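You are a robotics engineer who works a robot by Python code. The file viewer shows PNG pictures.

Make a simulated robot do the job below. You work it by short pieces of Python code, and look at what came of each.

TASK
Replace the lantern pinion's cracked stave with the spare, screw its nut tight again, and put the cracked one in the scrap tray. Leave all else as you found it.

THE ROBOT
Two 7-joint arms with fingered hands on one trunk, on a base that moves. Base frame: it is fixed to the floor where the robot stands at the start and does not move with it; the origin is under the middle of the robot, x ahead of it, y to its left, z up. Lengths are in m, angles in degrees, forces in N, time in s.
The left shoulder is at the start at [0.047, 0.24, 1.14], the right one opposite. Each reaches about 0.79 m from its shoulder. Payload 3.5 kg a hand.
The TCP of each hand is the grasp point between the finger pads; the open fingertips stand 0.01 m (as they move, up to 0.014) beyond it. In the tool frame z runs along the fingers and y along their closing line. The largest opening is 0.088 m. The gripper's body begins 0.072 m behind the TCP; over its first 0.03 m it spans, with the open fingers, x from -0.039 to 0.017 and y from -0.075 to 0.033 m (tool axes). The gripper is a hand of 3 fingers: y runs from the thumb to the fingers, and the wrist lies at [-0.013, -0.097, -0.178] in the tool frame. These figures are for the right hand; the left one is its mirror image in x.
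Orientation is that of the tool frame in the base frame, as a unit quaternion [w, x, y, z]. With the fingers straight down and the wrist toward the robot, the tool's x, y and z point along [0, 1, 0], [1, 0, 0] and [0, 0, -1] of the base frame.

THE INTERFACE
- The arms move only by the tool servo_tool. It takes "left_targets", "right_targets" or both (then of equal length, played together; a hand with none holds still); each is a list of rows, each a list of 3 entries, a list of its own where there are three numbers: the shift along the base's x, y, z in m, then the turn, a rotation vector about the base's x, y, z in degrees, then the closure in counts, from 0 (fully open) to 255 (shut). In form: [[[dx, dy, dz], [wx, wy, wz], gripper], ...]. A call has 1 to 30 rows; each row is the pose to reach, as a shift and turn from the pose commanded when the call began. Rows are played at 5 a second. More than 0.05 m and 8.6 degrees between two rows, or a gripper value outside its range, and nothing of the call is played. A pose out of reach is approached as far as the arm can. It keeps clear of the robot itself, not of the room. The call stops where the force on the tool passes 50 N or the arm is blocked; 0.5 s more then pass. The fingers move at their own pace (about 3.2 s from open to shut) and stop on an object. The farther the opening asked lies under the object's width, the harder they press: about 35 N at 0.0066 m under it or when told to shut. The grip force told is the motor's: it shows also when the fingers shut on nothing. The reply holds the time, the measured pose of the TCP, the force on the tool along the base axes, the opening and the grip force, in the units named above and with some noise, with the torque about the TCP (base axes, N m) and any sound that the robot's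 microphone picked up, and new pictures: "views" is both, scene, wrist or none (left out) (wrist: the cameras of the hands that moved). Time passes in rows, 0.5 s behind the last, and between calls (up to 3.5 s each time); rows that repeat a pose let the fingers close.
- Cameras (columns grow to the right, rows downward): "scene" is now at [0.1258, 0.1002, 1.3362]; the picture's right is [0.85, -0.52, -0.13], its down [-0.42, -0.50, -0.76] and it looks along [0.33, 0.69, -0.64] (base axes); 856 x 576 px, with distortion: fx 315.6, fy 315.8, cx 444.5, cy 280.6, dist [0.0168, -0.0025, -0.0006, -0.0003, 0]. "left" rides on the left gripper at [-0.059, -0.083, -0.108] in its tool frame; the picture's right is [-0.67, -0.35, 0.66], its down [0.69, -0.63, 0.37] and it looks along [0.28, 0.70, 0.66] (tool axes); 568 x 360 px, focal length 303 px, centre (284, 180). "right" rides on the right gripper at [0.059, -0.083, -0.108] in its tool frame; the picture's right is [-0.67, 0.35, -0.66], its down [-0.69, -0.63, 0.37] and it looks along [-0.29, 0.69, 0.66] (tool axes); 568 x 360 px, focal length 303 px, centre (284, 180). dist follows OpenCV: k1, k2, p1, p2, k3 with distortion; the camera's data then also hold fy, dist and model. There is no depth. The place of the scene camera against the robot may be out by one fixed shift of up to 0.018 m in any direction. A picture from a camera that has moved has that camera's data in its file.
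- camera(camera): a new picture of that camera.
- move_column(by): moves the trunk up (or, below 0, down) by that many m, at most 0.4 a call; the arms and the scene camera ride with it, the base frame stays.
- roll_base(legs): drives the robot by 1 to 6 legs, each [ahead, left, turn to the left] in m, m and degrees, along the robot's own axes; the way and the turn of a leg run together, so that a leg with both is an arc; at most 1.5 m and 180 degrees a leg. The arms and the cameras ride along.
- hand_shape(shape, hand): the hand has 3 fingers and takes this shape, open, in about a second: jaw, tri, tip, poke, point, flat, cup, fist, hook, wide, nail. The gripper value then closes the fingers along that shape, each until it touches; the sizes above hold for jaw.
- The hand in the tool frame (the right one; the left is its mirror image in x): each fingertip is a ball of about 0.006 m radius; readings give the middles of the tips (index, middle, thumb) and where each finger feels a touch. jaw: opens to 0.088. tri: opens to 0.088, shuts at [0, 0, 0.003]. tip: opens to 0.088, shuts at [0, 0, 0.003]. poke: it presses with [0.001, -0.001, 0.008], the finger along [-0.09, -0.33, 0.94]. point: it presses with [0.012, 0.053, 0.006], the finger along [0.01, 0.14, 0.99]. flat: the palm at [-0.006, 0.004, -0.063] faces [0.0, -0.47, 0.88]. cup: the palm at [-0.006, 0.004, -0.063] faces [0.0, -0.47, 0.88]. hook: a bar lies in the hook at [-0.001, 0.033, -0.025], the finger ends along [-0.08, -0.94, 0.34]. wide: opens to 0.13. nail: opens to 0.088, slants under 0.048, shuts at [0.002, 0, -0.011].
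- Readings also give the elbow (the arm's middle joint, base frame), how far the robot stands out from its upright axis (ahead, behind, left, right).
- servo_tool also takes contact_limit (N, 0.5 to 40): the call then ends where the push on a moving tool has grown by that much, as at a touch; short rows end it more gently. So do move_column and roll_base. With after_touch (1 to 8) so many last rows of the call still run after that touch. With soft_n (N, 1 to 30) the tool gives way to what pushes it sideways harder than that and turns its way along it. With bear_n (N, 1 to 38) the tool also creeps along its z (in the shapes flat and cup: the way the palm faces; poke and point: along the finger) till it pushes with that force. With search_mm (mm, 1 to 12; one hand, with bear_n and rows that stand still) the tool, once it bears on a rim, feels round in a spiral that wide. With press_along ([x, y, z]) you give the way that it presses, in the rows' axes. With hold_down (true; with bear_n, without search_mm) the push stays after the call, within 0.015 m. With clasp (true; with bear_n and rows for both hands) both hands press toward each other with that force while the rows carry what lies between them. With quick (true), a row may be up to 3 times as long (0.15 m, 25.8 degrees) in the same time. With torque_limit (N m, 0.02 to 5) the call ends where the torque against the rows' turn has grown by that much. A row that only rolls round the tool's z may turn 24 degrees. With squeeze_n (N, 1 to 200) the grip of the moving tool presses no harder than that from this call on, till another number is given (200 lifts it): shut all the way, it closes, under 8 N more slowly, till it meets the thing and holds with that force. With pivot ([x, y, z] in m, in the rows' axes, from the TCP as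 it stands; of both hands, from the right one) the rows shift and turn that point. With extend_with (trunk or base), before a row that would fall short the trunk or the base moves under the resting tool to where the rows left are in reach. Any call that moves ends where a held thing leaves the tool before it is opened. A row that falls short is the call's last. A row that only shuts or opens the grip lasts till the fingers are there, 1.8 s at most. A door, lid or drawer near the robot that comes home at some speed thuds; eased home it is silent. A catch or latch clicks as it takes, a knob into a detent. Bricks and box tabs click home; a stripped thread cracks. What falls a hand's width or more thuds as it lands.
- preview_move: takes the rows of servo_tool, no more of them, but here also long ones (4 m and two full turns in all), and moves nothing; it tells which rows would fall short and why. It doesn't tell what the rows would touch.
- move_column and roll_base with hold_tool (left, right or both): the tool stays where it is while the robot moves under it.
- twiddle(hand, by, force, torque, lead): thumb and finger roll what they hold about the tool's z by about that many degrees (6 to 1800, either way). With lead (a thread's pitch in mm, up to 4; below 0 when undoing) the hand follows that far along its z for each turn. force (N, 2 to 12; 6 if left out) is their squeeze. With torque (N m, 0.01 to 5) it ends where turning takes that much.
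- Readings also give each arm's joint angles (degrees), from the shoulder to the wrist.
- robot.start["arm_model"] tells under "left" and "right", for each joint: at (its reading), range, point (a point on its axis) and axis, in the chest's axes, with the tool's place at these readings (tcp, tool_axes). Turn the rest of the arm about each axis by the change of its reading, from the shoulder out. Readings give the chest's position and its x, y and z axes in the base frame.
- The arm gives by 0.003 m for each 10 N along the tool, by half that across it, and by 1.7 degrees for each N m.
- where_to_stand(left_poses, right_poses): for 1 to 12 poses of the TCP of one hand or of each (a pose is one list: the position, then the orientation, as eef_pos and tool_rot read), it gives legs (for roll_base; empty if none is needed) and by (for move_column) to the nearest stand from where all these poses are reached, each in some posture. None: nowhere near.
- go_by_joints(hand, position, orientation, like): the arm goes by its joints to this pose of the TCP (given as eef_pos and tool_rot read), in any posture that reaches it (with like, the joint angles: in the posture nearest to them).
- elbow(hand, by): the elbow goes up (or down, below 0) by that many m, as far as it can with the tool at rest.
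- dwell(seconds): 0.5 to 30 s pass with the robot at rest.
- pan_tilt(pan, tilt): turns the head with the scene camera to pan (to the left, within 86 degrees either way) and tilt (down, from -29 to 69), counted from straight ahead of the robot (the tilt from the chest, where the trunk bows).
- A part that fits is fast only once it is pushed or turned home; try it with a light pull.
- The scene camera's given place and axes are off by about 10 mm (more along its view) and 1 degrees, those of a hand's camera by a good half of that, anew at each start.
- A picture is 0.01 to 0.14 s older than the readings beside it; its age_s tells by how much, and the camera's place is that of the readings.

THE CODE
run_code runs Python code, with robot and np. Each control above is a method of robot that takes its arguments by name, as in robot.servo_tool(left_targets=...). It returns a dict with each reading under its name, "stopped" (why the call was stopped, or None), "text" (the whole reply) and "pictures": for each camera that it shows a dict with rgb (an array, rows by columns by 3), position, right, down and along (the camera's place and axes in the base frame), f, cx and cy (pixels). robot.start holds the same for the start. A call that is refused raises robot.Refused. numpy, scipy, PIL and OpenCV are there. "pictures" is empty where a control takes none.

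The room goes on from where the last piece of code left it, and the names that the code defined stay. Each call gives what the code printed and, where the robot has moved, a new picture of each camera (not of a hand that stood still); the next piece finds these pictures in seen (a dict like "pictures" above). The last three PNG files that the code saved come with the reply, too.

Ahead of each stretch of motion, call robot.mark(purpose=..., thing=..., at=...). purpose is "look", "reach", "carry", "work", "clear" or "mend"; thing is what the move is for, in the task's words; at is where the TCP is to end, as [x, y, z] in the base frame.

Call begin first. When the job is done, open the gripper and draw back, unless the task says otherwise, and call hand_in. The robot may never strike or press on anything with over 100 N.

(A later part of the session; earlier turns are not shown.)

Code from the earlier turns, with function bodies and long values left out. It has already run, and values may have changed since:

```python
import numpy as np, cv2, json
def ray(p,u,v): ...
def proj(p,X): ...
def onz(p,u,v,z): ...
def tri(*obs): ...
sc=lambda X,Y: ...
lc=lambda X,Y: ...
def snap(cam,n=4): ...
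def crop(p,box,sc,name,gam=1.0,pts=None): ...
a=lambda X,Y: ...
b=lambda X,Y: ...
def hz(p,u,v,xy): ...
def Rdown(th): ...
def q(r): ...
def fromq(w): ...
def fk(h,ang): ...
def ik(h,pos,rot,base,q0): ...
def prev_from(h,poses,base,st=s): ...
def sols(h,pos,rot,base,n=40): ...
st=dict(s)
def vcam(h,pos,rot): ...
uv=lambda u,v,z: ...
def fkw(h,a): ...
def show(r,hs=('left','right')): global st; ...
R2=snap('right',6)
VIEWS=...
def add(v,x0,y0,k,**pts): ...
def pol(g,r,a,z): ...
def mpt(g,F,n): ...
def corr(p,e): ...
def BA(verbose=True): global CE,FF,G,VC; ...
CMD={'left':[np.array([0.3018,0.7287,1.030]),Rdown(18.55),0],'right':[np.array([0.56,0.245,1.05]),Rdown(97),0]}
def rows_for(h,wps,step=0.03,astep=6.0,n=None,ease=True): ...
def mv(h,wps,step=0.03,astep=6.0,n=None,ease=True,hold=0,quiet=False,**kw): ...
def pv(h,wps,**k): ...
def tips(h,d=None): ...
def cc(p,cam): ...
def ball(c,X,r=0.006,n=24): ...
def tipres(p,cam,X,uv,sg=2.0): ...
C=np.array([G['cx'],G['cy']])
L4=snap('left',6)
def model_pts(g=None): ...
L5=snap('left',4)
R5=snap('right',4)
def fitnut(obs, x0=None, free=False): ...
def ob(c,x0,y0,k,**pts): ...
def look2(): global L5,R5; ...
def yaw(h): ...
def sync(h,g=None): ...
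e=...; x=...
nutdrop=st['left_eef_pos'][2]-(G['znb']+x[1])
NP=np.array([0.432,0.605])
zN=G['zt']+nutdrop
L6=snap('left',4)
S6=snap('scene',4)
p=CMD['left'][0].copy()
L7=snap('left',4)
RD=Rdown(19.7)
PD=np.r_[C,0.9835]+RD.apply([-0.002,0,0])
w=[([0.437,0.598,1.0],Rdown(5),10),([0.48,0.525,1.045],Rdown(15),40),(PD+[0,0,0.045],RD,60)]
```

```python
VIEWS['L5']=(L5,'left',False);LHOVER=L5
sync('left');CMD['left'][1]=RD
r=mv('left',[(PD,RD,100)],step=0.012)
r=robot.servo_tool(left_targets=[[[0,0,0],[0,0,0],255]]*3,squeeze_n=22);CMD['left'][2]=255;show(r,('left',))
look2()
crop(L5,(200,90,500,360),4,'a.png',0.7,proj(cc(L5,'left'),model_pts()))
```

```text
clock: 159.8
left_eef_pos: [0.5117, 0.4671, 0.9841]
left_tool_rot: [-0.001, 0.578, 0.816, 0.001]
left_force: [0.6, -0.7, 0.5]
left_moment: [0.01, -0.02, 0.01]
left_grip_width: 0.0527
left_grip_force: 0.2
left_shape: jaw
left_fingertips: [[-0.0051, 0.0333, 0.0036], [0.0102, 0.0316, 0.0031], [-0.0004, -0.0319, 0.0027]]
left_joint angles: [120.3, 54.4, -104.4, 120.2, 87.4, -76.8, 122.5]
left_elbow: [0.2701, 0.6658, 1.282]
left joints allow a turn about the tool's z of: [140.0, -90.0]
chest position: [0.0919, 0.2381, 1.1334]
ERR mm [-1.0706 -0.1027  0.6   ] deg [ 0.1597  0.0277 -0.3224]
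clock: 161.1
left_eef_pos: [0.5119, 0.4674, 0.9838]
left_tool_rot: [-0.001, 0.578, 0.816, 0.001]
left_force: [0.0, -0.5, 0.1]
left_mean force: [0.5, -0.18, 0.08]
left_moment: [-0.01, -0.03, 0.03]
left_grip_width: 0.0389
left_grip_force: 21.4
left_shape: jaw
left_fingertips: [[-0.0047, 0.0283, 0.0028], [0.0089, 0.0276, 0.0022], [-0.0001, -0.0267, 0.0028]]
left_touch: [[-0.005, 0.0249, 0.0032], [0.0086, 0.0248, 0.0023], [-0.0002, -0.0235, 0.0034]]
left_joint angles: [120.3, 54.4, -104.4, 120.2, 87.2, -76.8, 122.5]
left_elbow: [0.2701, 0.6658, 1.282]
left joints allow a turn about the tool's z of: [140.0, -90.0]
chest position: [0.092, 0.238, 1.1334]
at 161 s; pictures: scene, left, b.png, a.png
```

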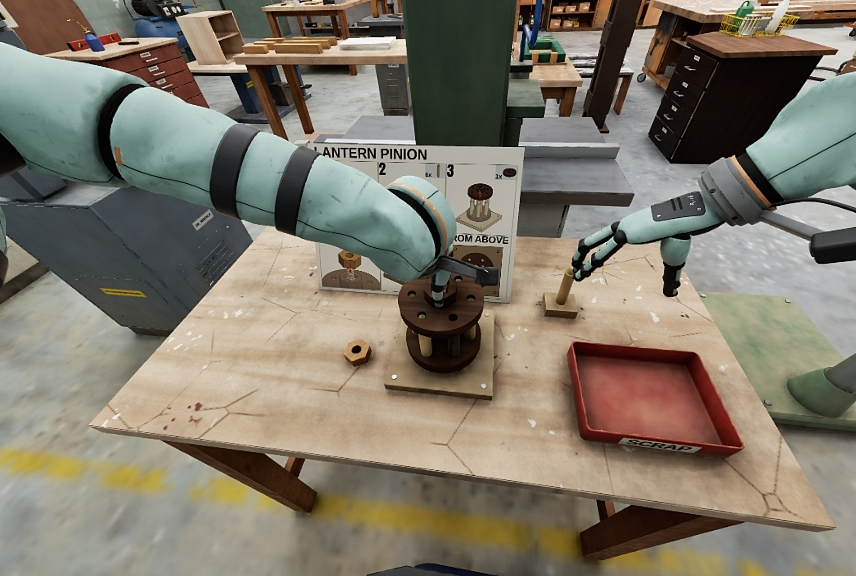

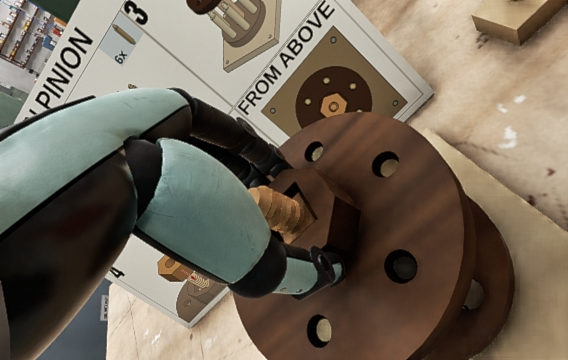

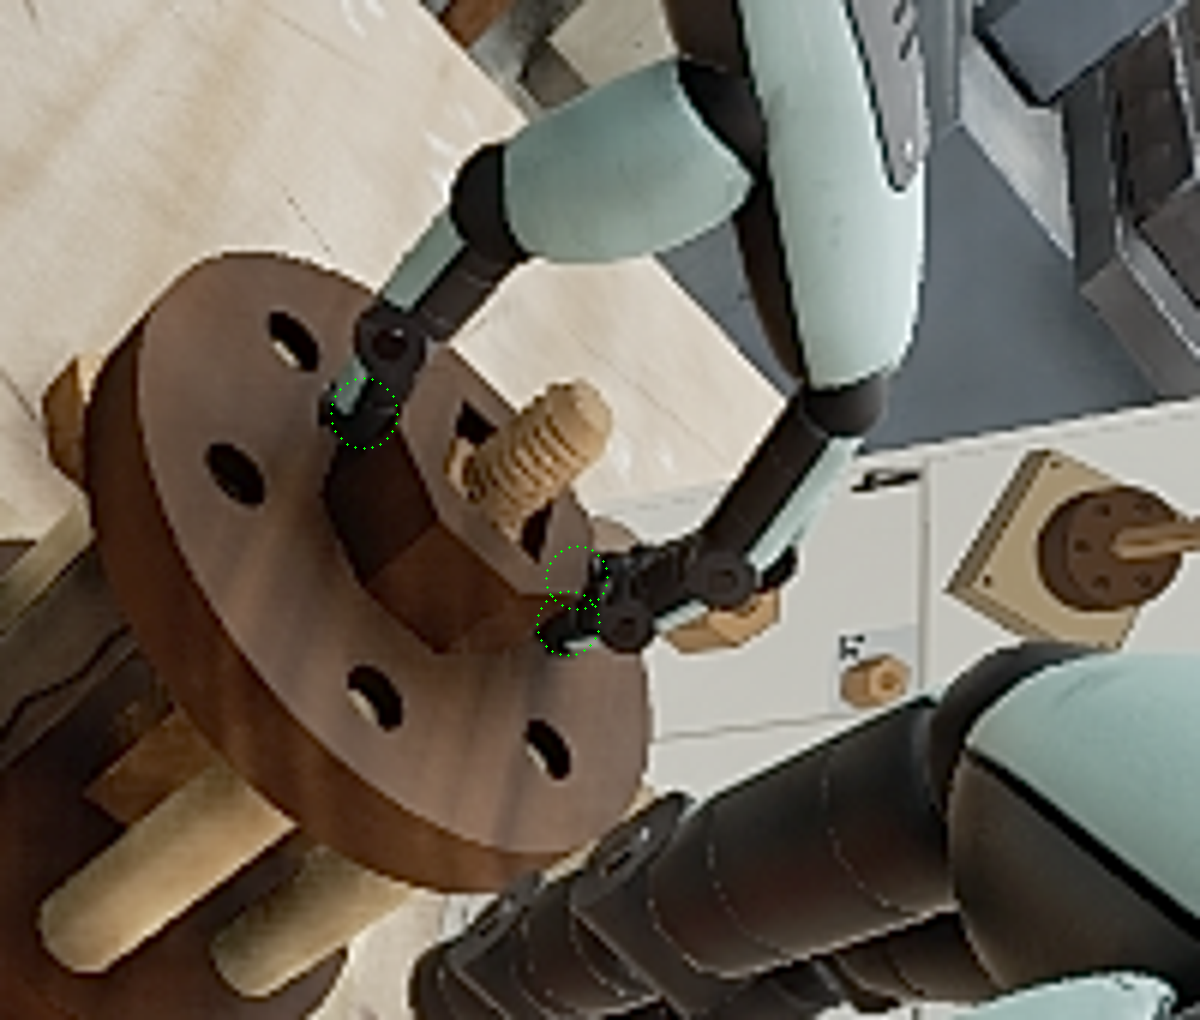

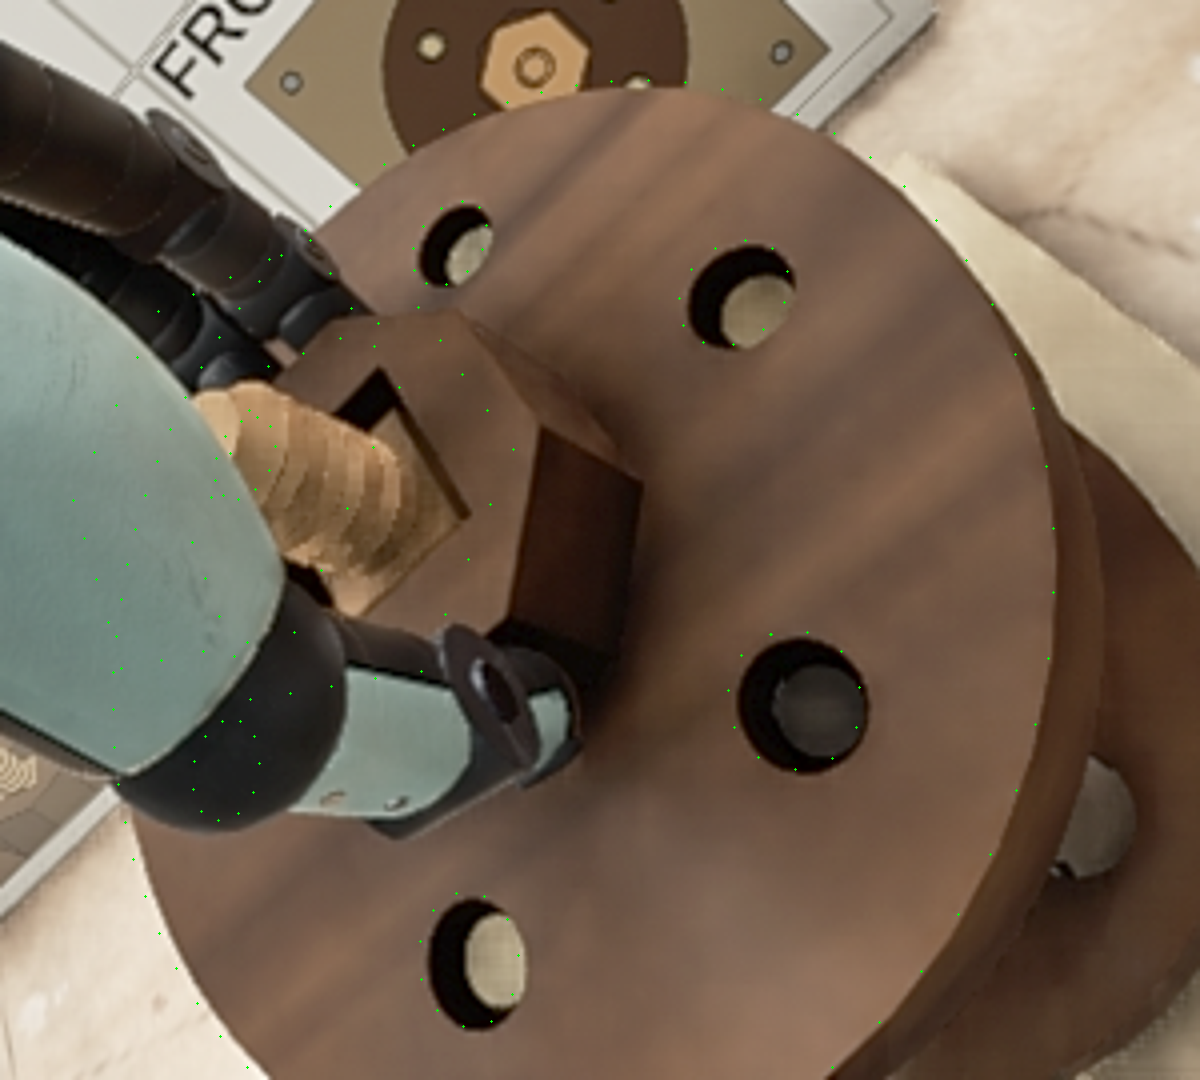

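```python
DISC0=dict(pos=np.array(st['left_eef_pos']),rot=fromq(st['left_tool_rot']),L=L5,R=R5)
robot.mark(purpose='carry',thing='top disc (off the arbor, held aside)',at=[0.45,0.65,1.065])
p=CMD['left'][0].copy()
r=mv('left',[(p+[0,0,0.022],None,255)],n=8,hold=2,contact_limit=12)
look2()
DISC1=dict(pos=np.array(st['left_eef_pos']),rot=fromq(st['left_tool_rot']),L=L5,R=R5)
crop(R5,(170,10,390,200),6,'b.png',0.7)
crop(L5,(200,90,500,360),4,'a.png',0.7)
```

```text
clock: 163.3
left_eef_pos: [0.5104, 0.4681, 1.0062]
left_tool_rot: [-0.001, 0.578, 0.816, 0.001]
left_force: [0.1, 0.2, -2.0]
left_mean force: [-0.18, 0.22, -1.56]
left_moment: [-0.01, -0.01, 0.02]
left_grip_width: 0.039
left_grip_force: 21.9
left_shape: jaw
left_fingertips: [[-0.0047, 0.0283, 0.0028], [0.0089, 0.0276, 0.0022], [-0.0001, -0.0267, 0.0028]]
left_touch: [[-0.0053, 0.0243, 0.0029], [0.0092, 0.0241, 0.0025], [0.0004, -0.0224, 0.0032]]
left_joint angles: [122.7, 55.8, -103.3, 119.9, 91.2, -77.4, 120.0]
left_elbow: [0.2632, 0.6692, 1.294]
left joints allow a turn about the tool's z of: [140.0, -80.0]
chest position: [0.092, 0.2381, 1.1334]
ERR mm [-2.3706  0.8973  0.7   ] deg [ 0.1597  0.0277 -0.3224]
at 163 s; pictures: scene, left, b.png, a.png
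```

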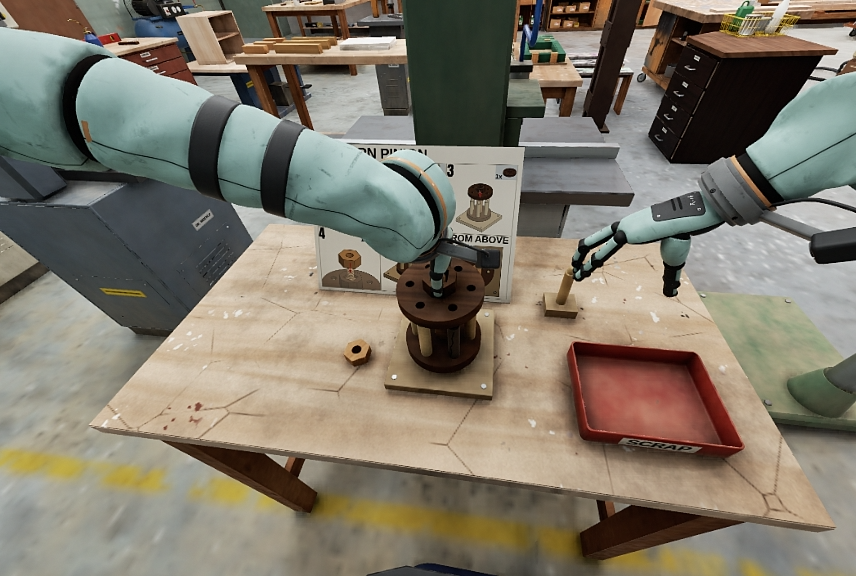

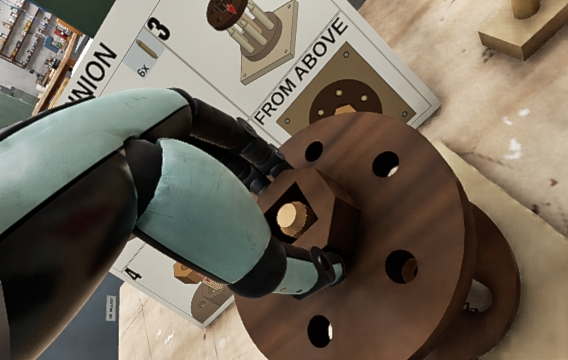

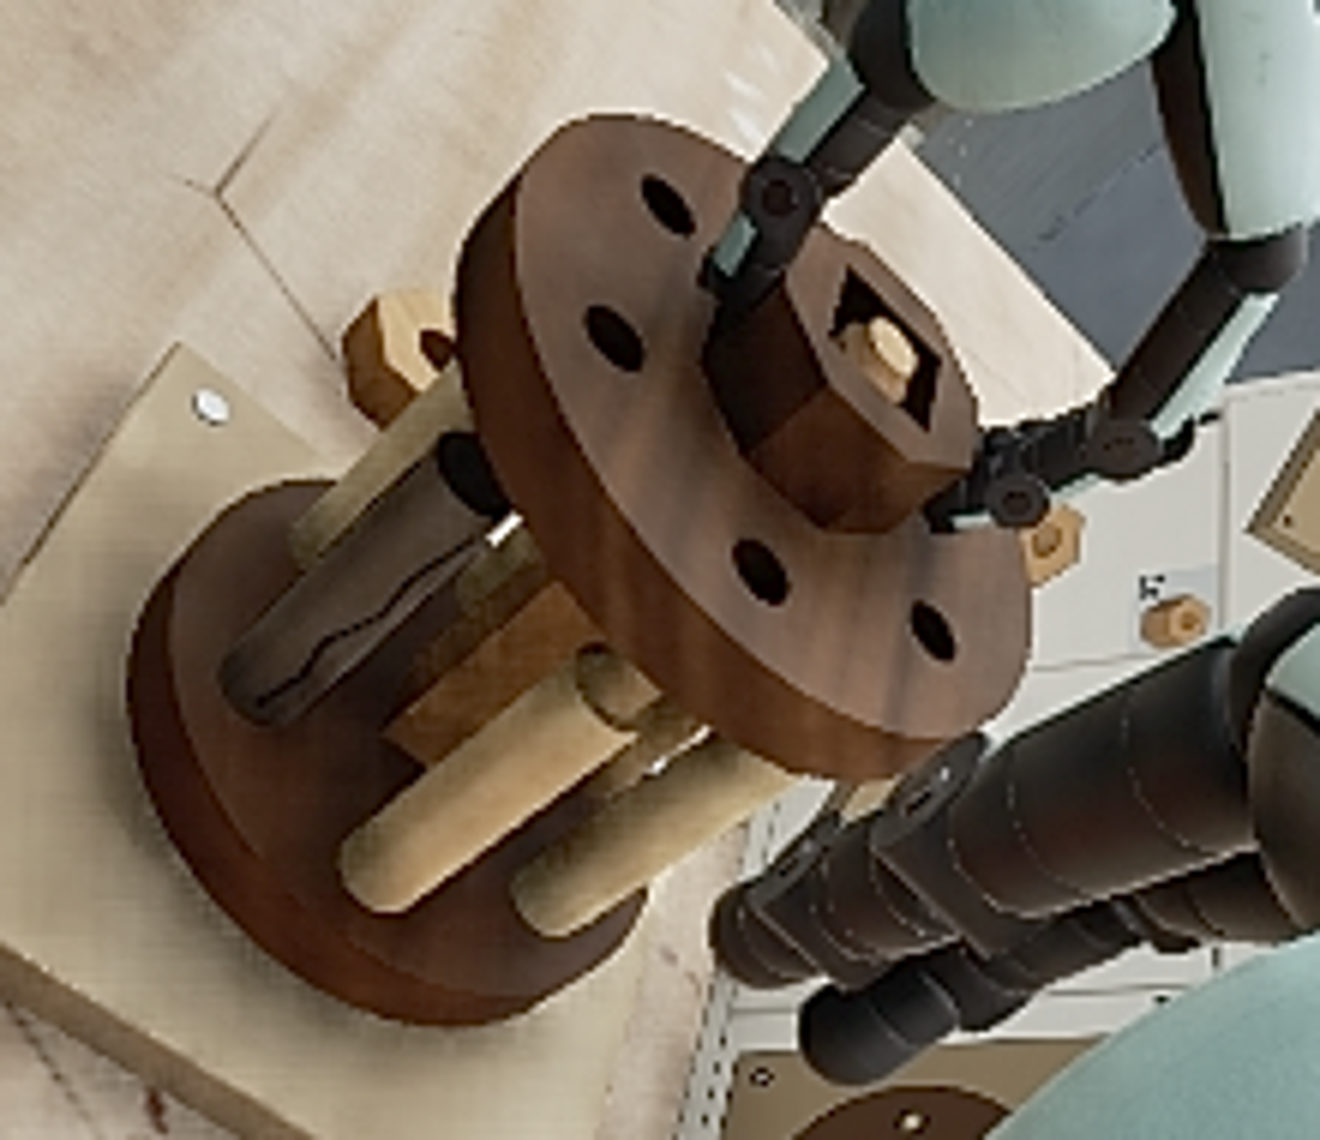

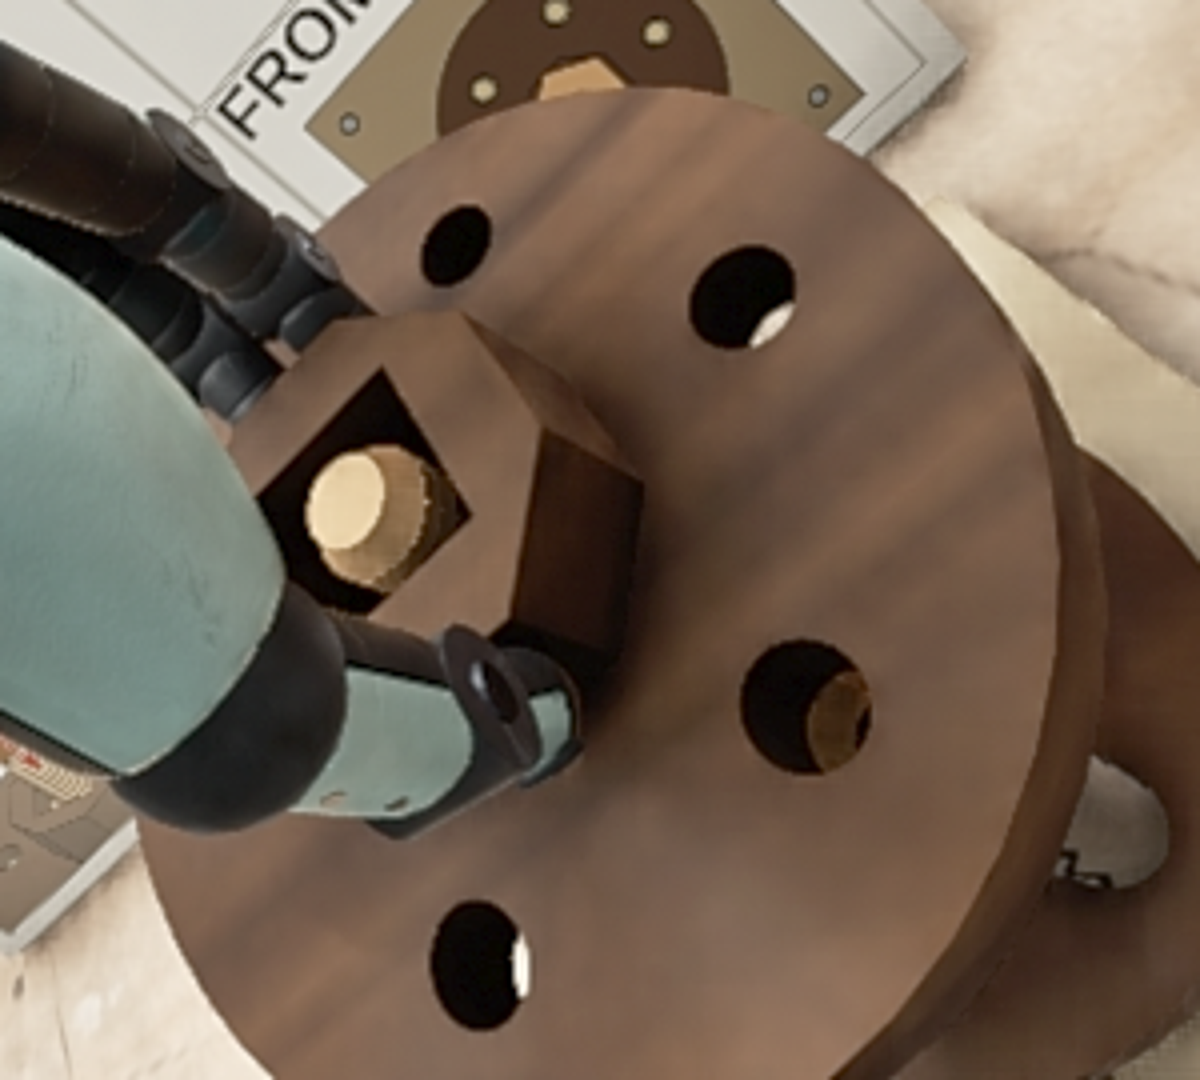

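```python
p=CMD['left'][0].copy()
w=[(p+[0.0005,-0.0003,0.03],None,255),(p+[0.0005,-0.0003,0.056],None,255)]
w2=[([0.46,0.65,1.065],None,255)]
pv('left',w+w2)
rows1,end1=rows_for('left',w,step=0.011)
old=CMD['left'];CMD['left']=end1;rows2,end2=rows_for('left',w2,step=0.025);CMD['left']=old
off=end1[0]-old[0]
rows=rows1+[[(np.array(a)+off).tolist(),b,g] for a,b,g in rows2]
r=robot.servo_tool(left_targets=rows);show(r);CMD['left']=end2
S7=snap('scene',6);R7=snap('right',6);L8=snap('left',4)
crop(R7,(170,10,390,200),6,'b.png',0.7)
crop(S7,(380,255,510,405),7,'a.png',0.7)
```

```text
every row is in reach
clock: 167.7
left_eef_pos: [0.4574, 0.6502, 1.0649]
left_tool_rot: [-0.002, 0.578, 0.816, 0.002]
left_force: [0.1, 0.3, -1.7]
left_moment: [0.0, 0.02, 0.01]
left_grip_width: 0.0383
left_grip_force: 22.1
left_shape: jaw
left_fingertips: [[-0.0047, 0.0283, 0.0028], [0.0089, 0.0276, 0.0022], [-0.001, -0.0273, 0.0033]]
left_touch: [[-0.0044, 0.0249, 0.0024], [0.0085, 0.0249, 0.0022], [-0.0009, -0.0231, 0.003]]
left_joint angles: [121.5, 90.8, -101.5, 121.2, 99.5, -72.4, 81.3]
left_elbow: [0.1024, 0.7497, 1.2737]
right_eef_pos: [0.5601, 0.2455, 1.0499]
right_tool_rot: [0.002, -0.061, 0.998, 0.0]
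right_force: [-0.3, 0.5, 0.3]
right_moment: [0.02, -0.04, -0.02]
right_grip_width: 0.0875
right_grip_force: 0.1
right_shape: jaw
right_fingertips: [[0.0046, 0.0487, 0.0023], [-0.0088, 0.0501, 0.0037], [0.0, -0.0497, 0.0001]]
right_joint angles: [83.5, 72.2, -54.8, 108.9, -89.0, 77.7, 134.3]
right_elbow: [0.4809, -0.1164, 1.1746]
left joints allow a turn about the tool's z of: [100.0, -100.0]
chest position: [0.0898, 0.239, 1.1331]
at 168 s; pictures: scene, left, b.png, a.png
```

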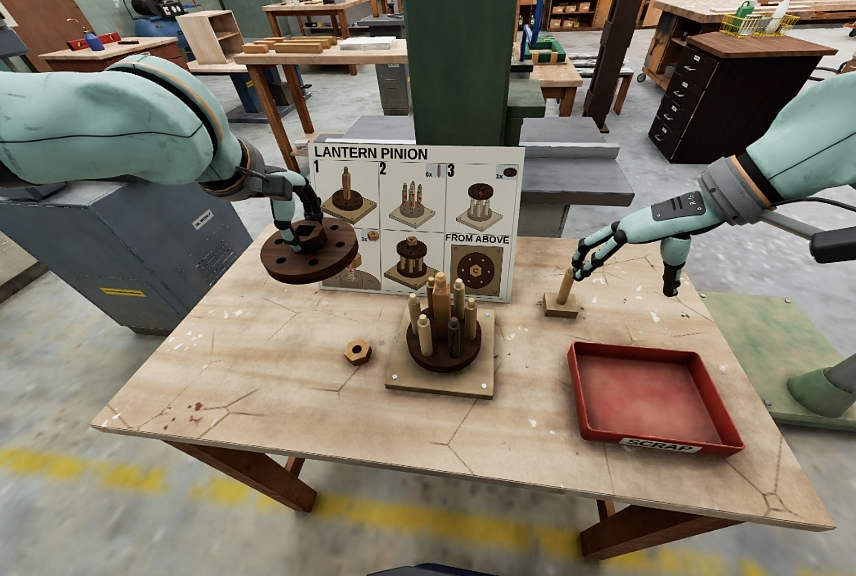

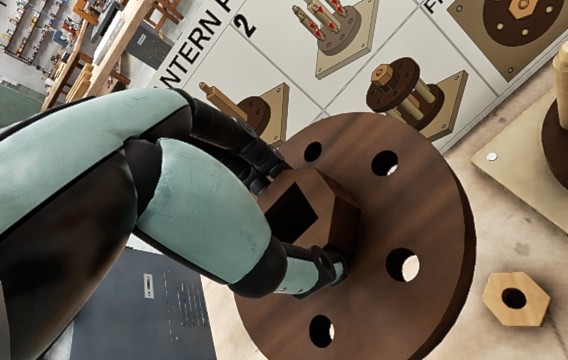

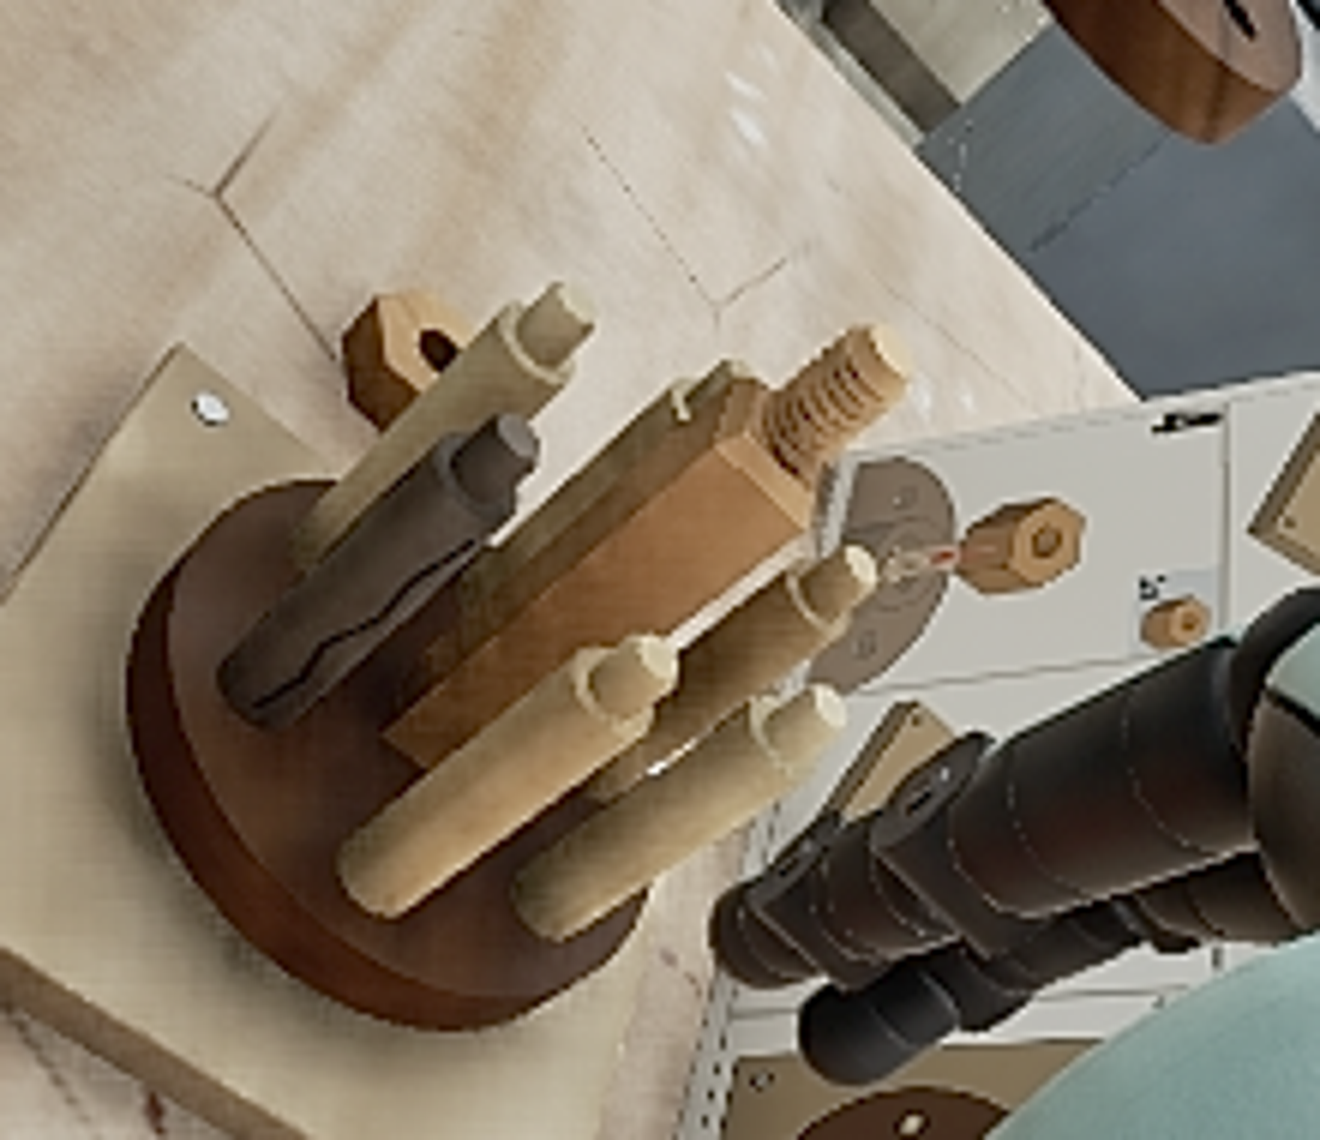

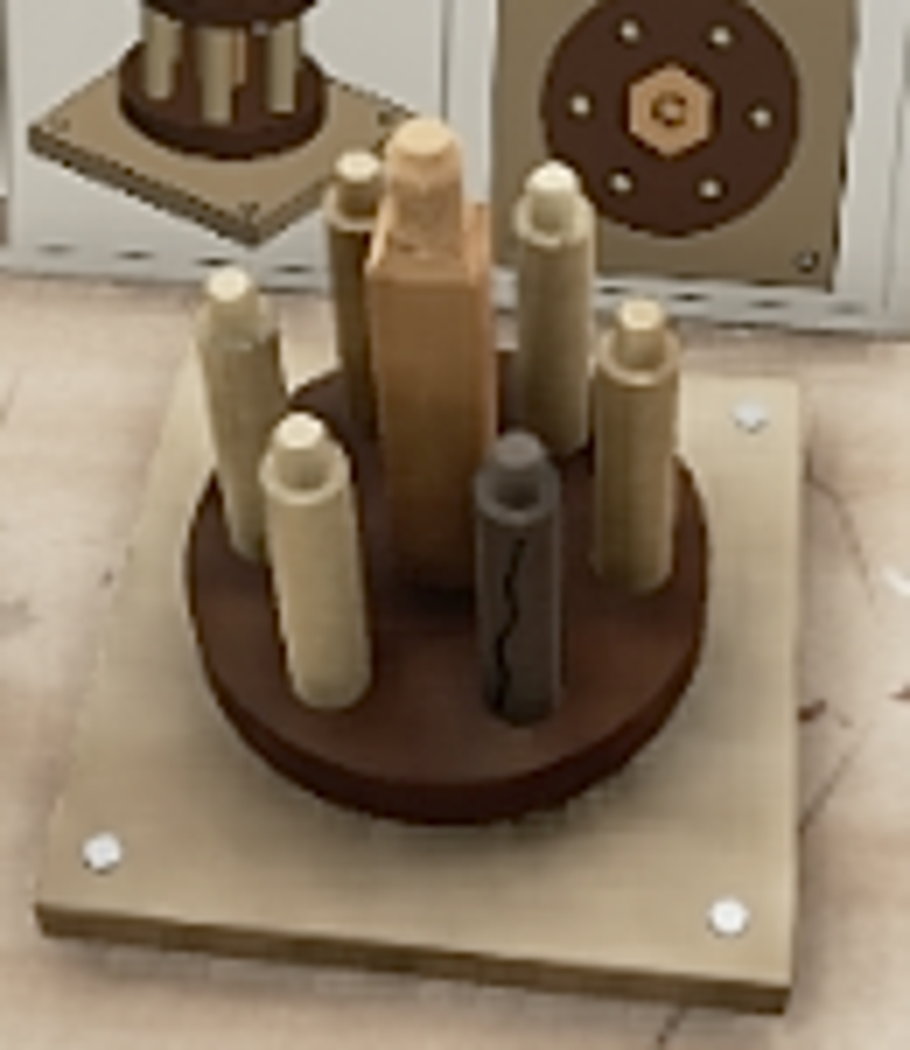

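```python
add('L5',230,110,4,h2=(483,283),h1=(749,350),h0=(818,697),h5=(539,903))
VIEWS['S7']=(S7,'scene',False);add('S7',380,255,7,sFL=(102,851),sFR=(728,916),sBR=(750,414))
BA()
cR=cc(R7,'right');cS=VC['S7']
for k,a_,b_ in [(0,(518,437),(518,449)),(1,(657,657),(641,314)),(2,(826,706),(552,178)),(3,(860,567),(357,164)),(5,(575,304),(298,430))]:
    print(k,*tri((cR,170+a_[0]/6,10+a_[1]/6),(cS,380+b_[0]/7,255+b_[1]/7)),mpt(G,{},'h%d'%k))
H0=mpt(G,{},'h0');H1=mpt(G,{},'h1')
print('shoulder',hz(cR,170+478/6,10+474/6,H0[:2]),hz(cR,170+613/6,10+690/6,H1[:2]))
def ring(c,X,r,n=24): a=np.linspace(0,2*np.pi,n,endpoint=False);return proj(c,np.array(X)+r*np.stack([np.cos(a),np.sin(a),0*a],1))
for X,Y in [(168,640),(200,770),(300,915),(450,995)]:
    print([ (z,round(np.linalg.norm(onz(cR,170+X/6,10+Y/6,z)[:2]-C),4)) for z in(0.86,0.865,0.87)])
crop(L4,(350,5,450,115),10,'a.png',0.8)
crop(R2,(270,305,340,360),12,'b.png',0.8)
crop(S7,(530,255,760,465),5,'c.png',0.8)
```

```text
{'cx': (0.5121, 0.0006), 'cy': (0.469, 0.0006), 'a0': (-130.3989, 0.1946), 'rh': (0.0459, 0.0002), 'zd': (0.9671, 0.001), 'n0': (19.4289, 0.2197), 'rn': (0.024, 0.0001), 'znt': (1.0087, 0.001), 'znb': (0.9902, 0.001), 'ap': (19.6597, 0.184), 'ws': (0.0749, 0.0003), 'wp': (0.0889, 0.0003), 'zp': (0.8366, 0.0013), 'zs': (0.8387, 0.0013), 'zt': (0.8204, 0.0013)}
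{'tJ': array([0.3662, 0.3902]), 'tA': array([0.5519, 0.3581]), 'tB': array([0.5413, 0.3214])}
left [-3.0875  8.7148  5.1856] [-0.3079  0.0556  0.7037]
right [1.0098 3.7586 2.4209] [0.3646 0.1118 0.2434]
scene [ -5.4623   2.3331 -12.69  ] [ 0.1383 -0.9272  0.0714]
S0 [ 0.9529 -0.6966  1.2084] [ 0.0596  0.016  -0.0829]
L0 [-0.2183 -1.3586  0.8837] [-0.1228 -0.0691 -0.1248]
S2 [-0.0964  0.0198 -0.0191] [-0.0025 -0.0125  0.0207]
R1 [ 0.1555 -0.0168 -0.1232] [ 0.0225  0.0023 -0.0126]
R2 [-0.0236  0.1081  0.0408] [-0.0108  0.0139  0.0251]
L3 [ 0.0015 -0.0421 -0.0174] [0.0106 0.0365 0.0105]
L4 [0.4412 0.4733 0.1182] [-0.0152 -0.0155 -0.0036]
L5 [-0.26   -0.3179 -0.1236] [ 0.0169 -0.0001  0.0265]
S7 [ 0.0447  0.0136 -0.0562] [-0.0047  0.0037 -0.0086]
rms 0.2857238726895555 [('S2', 'nt4', [-1.0, 0.4]), ('S2', 'nb3', [0.3, -0.8]), ('R1', 'nt3', [0.8, 0.9]), ('R1', 'nb2', [-0.1, -1.1]), ('R2', 'nt3', [-0.8, -0.3]), ('R2', 'nb3', [-0.2, 1.0]), ('L3', 'ptFL', [-0.4, -0.9])]
0 [0.4822 0.4333 0.9623] [0.0002, 0.0002] [0.4823 0.434  0.9671]
1 [0.5272 0.4252 0.9623] [0.0002, 0.0002] [0.5275 0.4257 0.9671]
2 [0.5565 0.4604 0.9622] [0.0006, 0.0006] [0.5573 0.4607 0.9671]
3 [0.5419 0.504  0.962 ] [0.0004, 0.0004] [0.5419 0.504  0.9671]
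5 [0.4668 0.477  0.9619] [0.0006, 0.0006] [0.4669 0.4773 0.9671]
shoulder [0.4818 0.4339 0.9497] [0.527  0.4257 0.9494]
[(0.86, np.float64(0.0619)), (0.865, np.float64(0.0641)), (0.87, np.float64(0.0665))]
[(0.86, np.float64(0.0588)), (0.865, np.float64(0.0626)), (0.87, np.float64(0.0665))]
[(0.86, np.float64(0.0598)), (0.865, np.float64(0.064)), (0.87, np.float64(0.0682))]
[(0.86, np.float64(0.0614)), (0.865, np.float64(0.0641)), (0.87, np.float64(0.067))]
at 168 s; pictures: a.png, b.png, c.png
```

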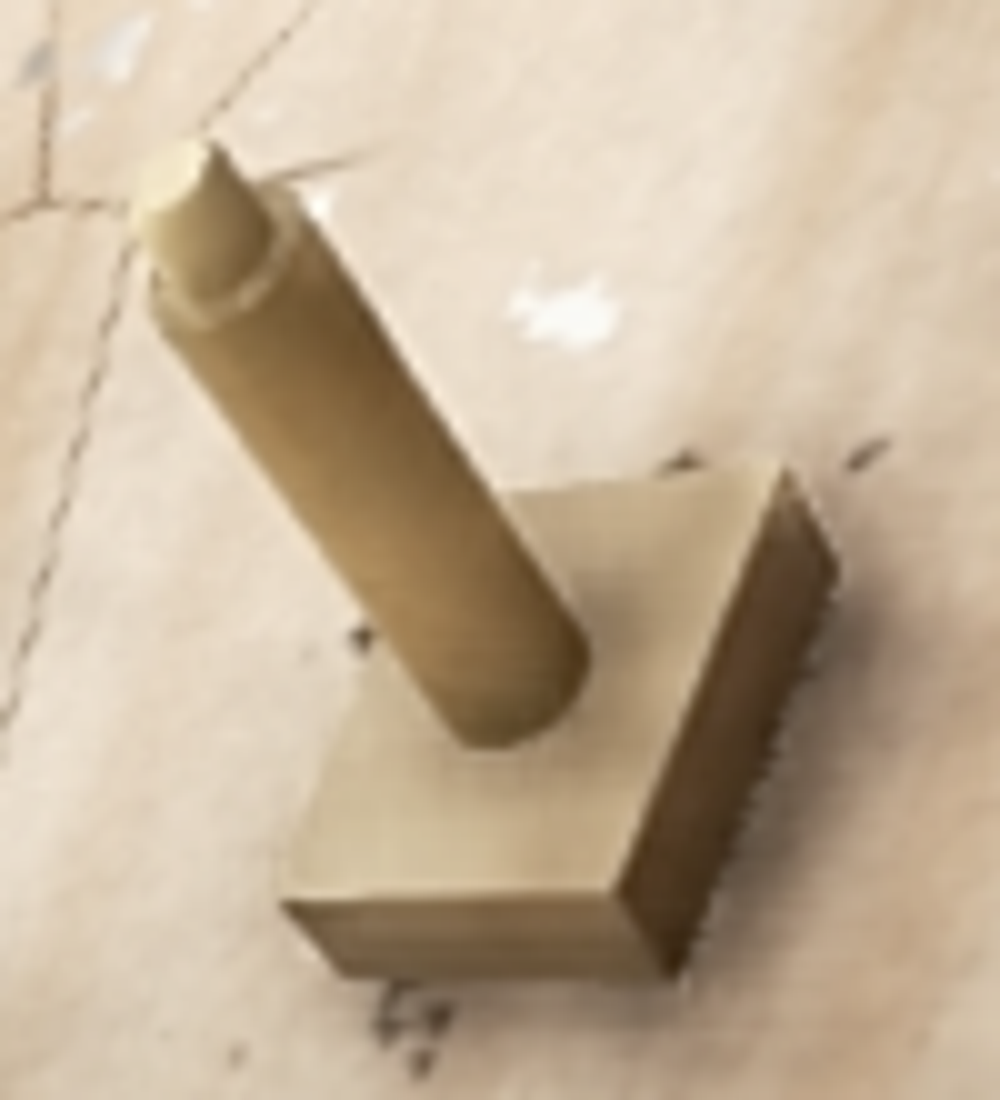

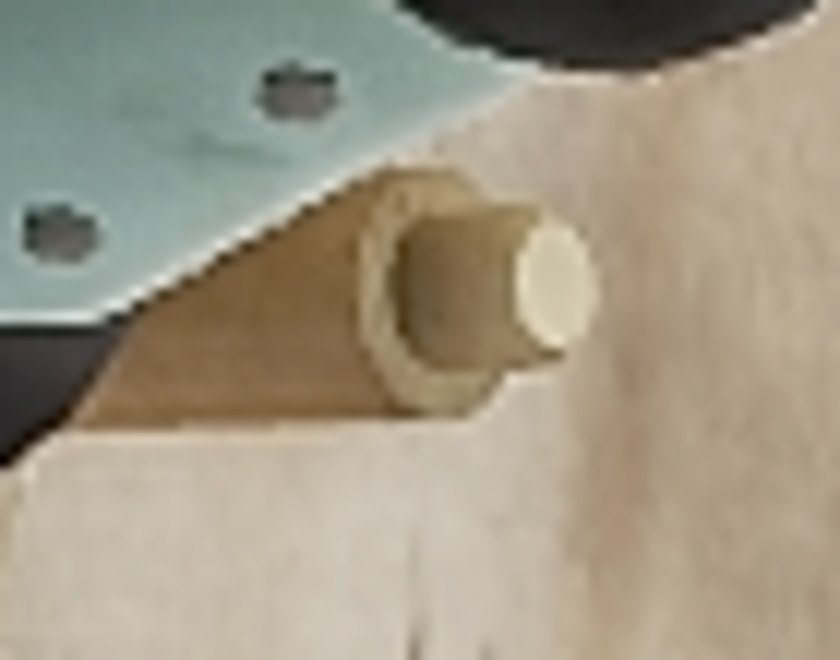

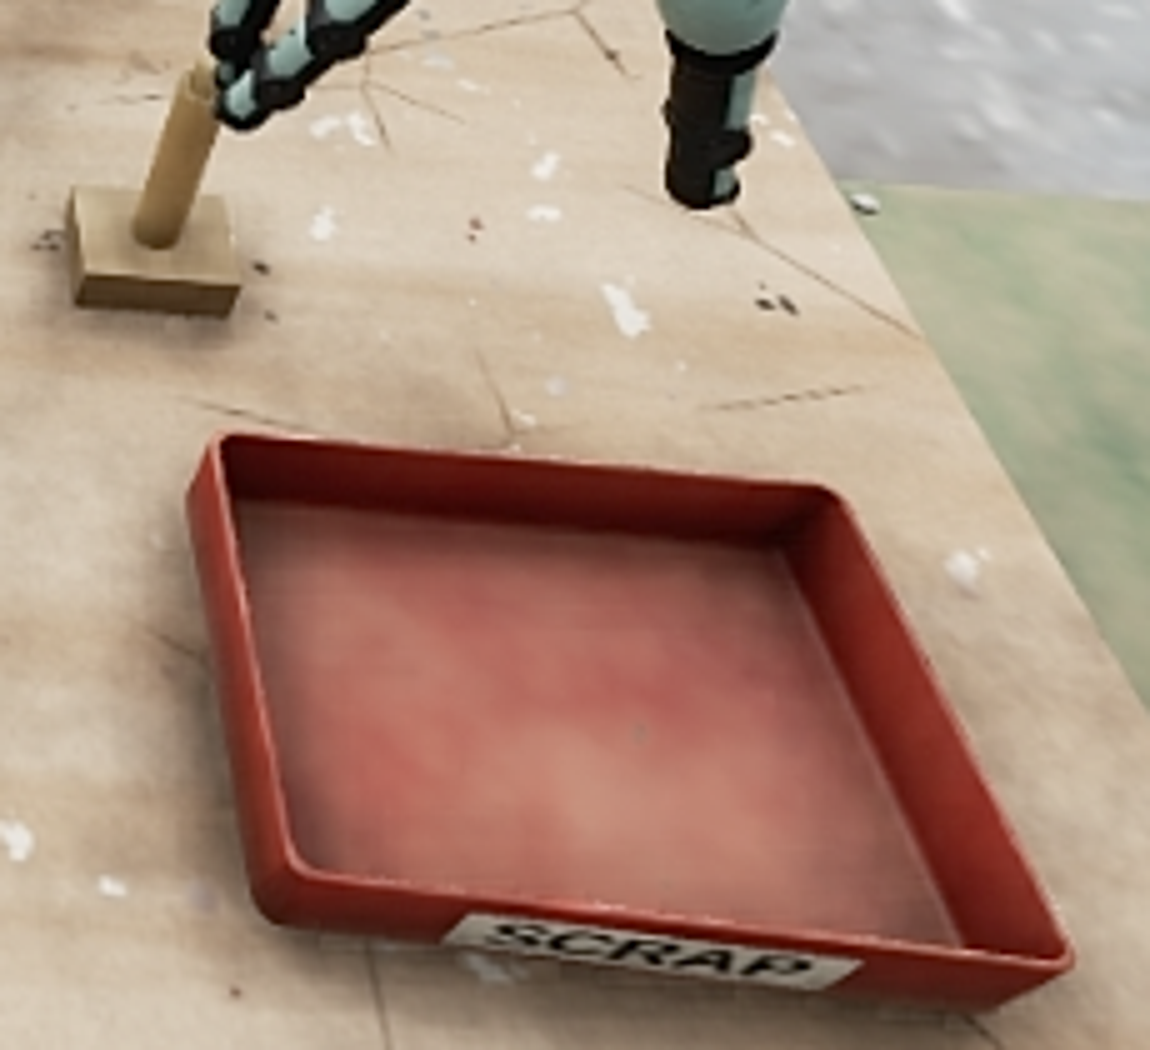

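```python
SPT=tri((VC['L4'],350+17.0,5+18.0),(VC['R2'],270+556/12,305+284/12),(VC['S0'],630+55.3,245+15.0));print('spare top',SPT)
print('block',tri((VC['L4'],350+61.0,5+89.2),(VC['S7'],530+81/5,255+273/5),(VC['S0'],630+19.7,245+53.0)),tri((VC['L4'],350+78.3,5+46.7),(VC['S7'],530+241/5,255+287/5),(VC['S0'],630+54.0,245+64.3)))
TRAY=[tri((VC['S7'],530+a_[0]/5,255+a_[1]/5),(VC['S0'],*b_)) for a_,b_ in [((219,433),(658.5,325.5)),((297,872),(632.5,383)),((1071,964),(811.5,466)),((833,487),(813,380))]];print(TRAY)
RS=Rdown(145);PS=np.array([0.4822,0.4338,0.942])+RS.apply([0.002,0,0])
sync('right',0)
w=[(PS+[0.02,-0.06,0.085],Rdown(132),130),(PS+[0,0,0.042],RS,163)]
pv('right',w+[(PS,None,None)])
robot.mark(purpose='reach',thing='cracked stave',at=PS.tolist())
r=mv('right',w,step=0.022,astep=5)
R8=snap('right',4);S8=snap('scene',4)
def stave_pts(c,ks=range(6)):
    P=[]
    for k in ks:
        h=mpt(G,{},'h%d'%k)[:2];P+=[ring(c,np.r_[h,0.9622],0.0045,12),ring(c,np.r_[h,0.9495],0.009),ring(c,np.r_[h,0.8695],0.009)]
    return np.vstack(P)
crop(R8,(110,120,400,360),4,'a.png',0.7,stave_pts(cc(R8,'right')))
crop(S8,(380,230,560,400),6,'b.png',0.7)
```

```text
spare top (array([0.6987, 0.3021, 0.9344]), [0.0001, 0.0002, 0.0002])
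block (array([0.6669, 0.3225, 0.8411]), [0.0006, 0.0012, 0.0006]) (array([0.6866, 0.2664, 0.8404]), [0.0004, 0.0007, 0.0004])
[(array([0.599 , 0.263 , 0.8579]), [0.0011, 0.0011]), (array([0.461 , 0.2155, 0.8594]), [0.0003, 0.0003]), (array([0.5309, 0.0301, 0.8548]), [0.0009, 0.0009]), (array([0.6683, 0.079 , 0.8547]), [0.0002, 0.0002])]
every row is in reach
clock: 171.1
right_eef_pos: [0.4803, 0.432, 0.9834]
right_tool_rot: [-0.003, -0.463, 0.886, -0.002]
right_force: [-0.3, 0.9, 0.0]
right_moment: [-0.02, -0.01, -0.01]
right_grip_width: 0.0313
right_grip_force: 0.1
right_shape: jaw
right_fingertips: [[0.0057, 0.0216, 0.0033], [-0.0089, 0.0204, 0.0031], [-0.0001, -0.0218, 0.0018]]
right_joint angles: [94.5, 30.0, -67.8, 78.5, -86.3, 90.6, 91.1]
right_elbow: [0.5166, 0.1018, 1.1436]
right joints allow a turn about the tool's z of: [50.0, -90.0]
chest position: [0.0909, 0.2405, 1.1337]
ERR mm [-0.7528 -0.1617 -0.6   ] deg [-0.3621  0.1992  0.1807]
at 171 s; pictures: scene, right, a.png, b.png
```

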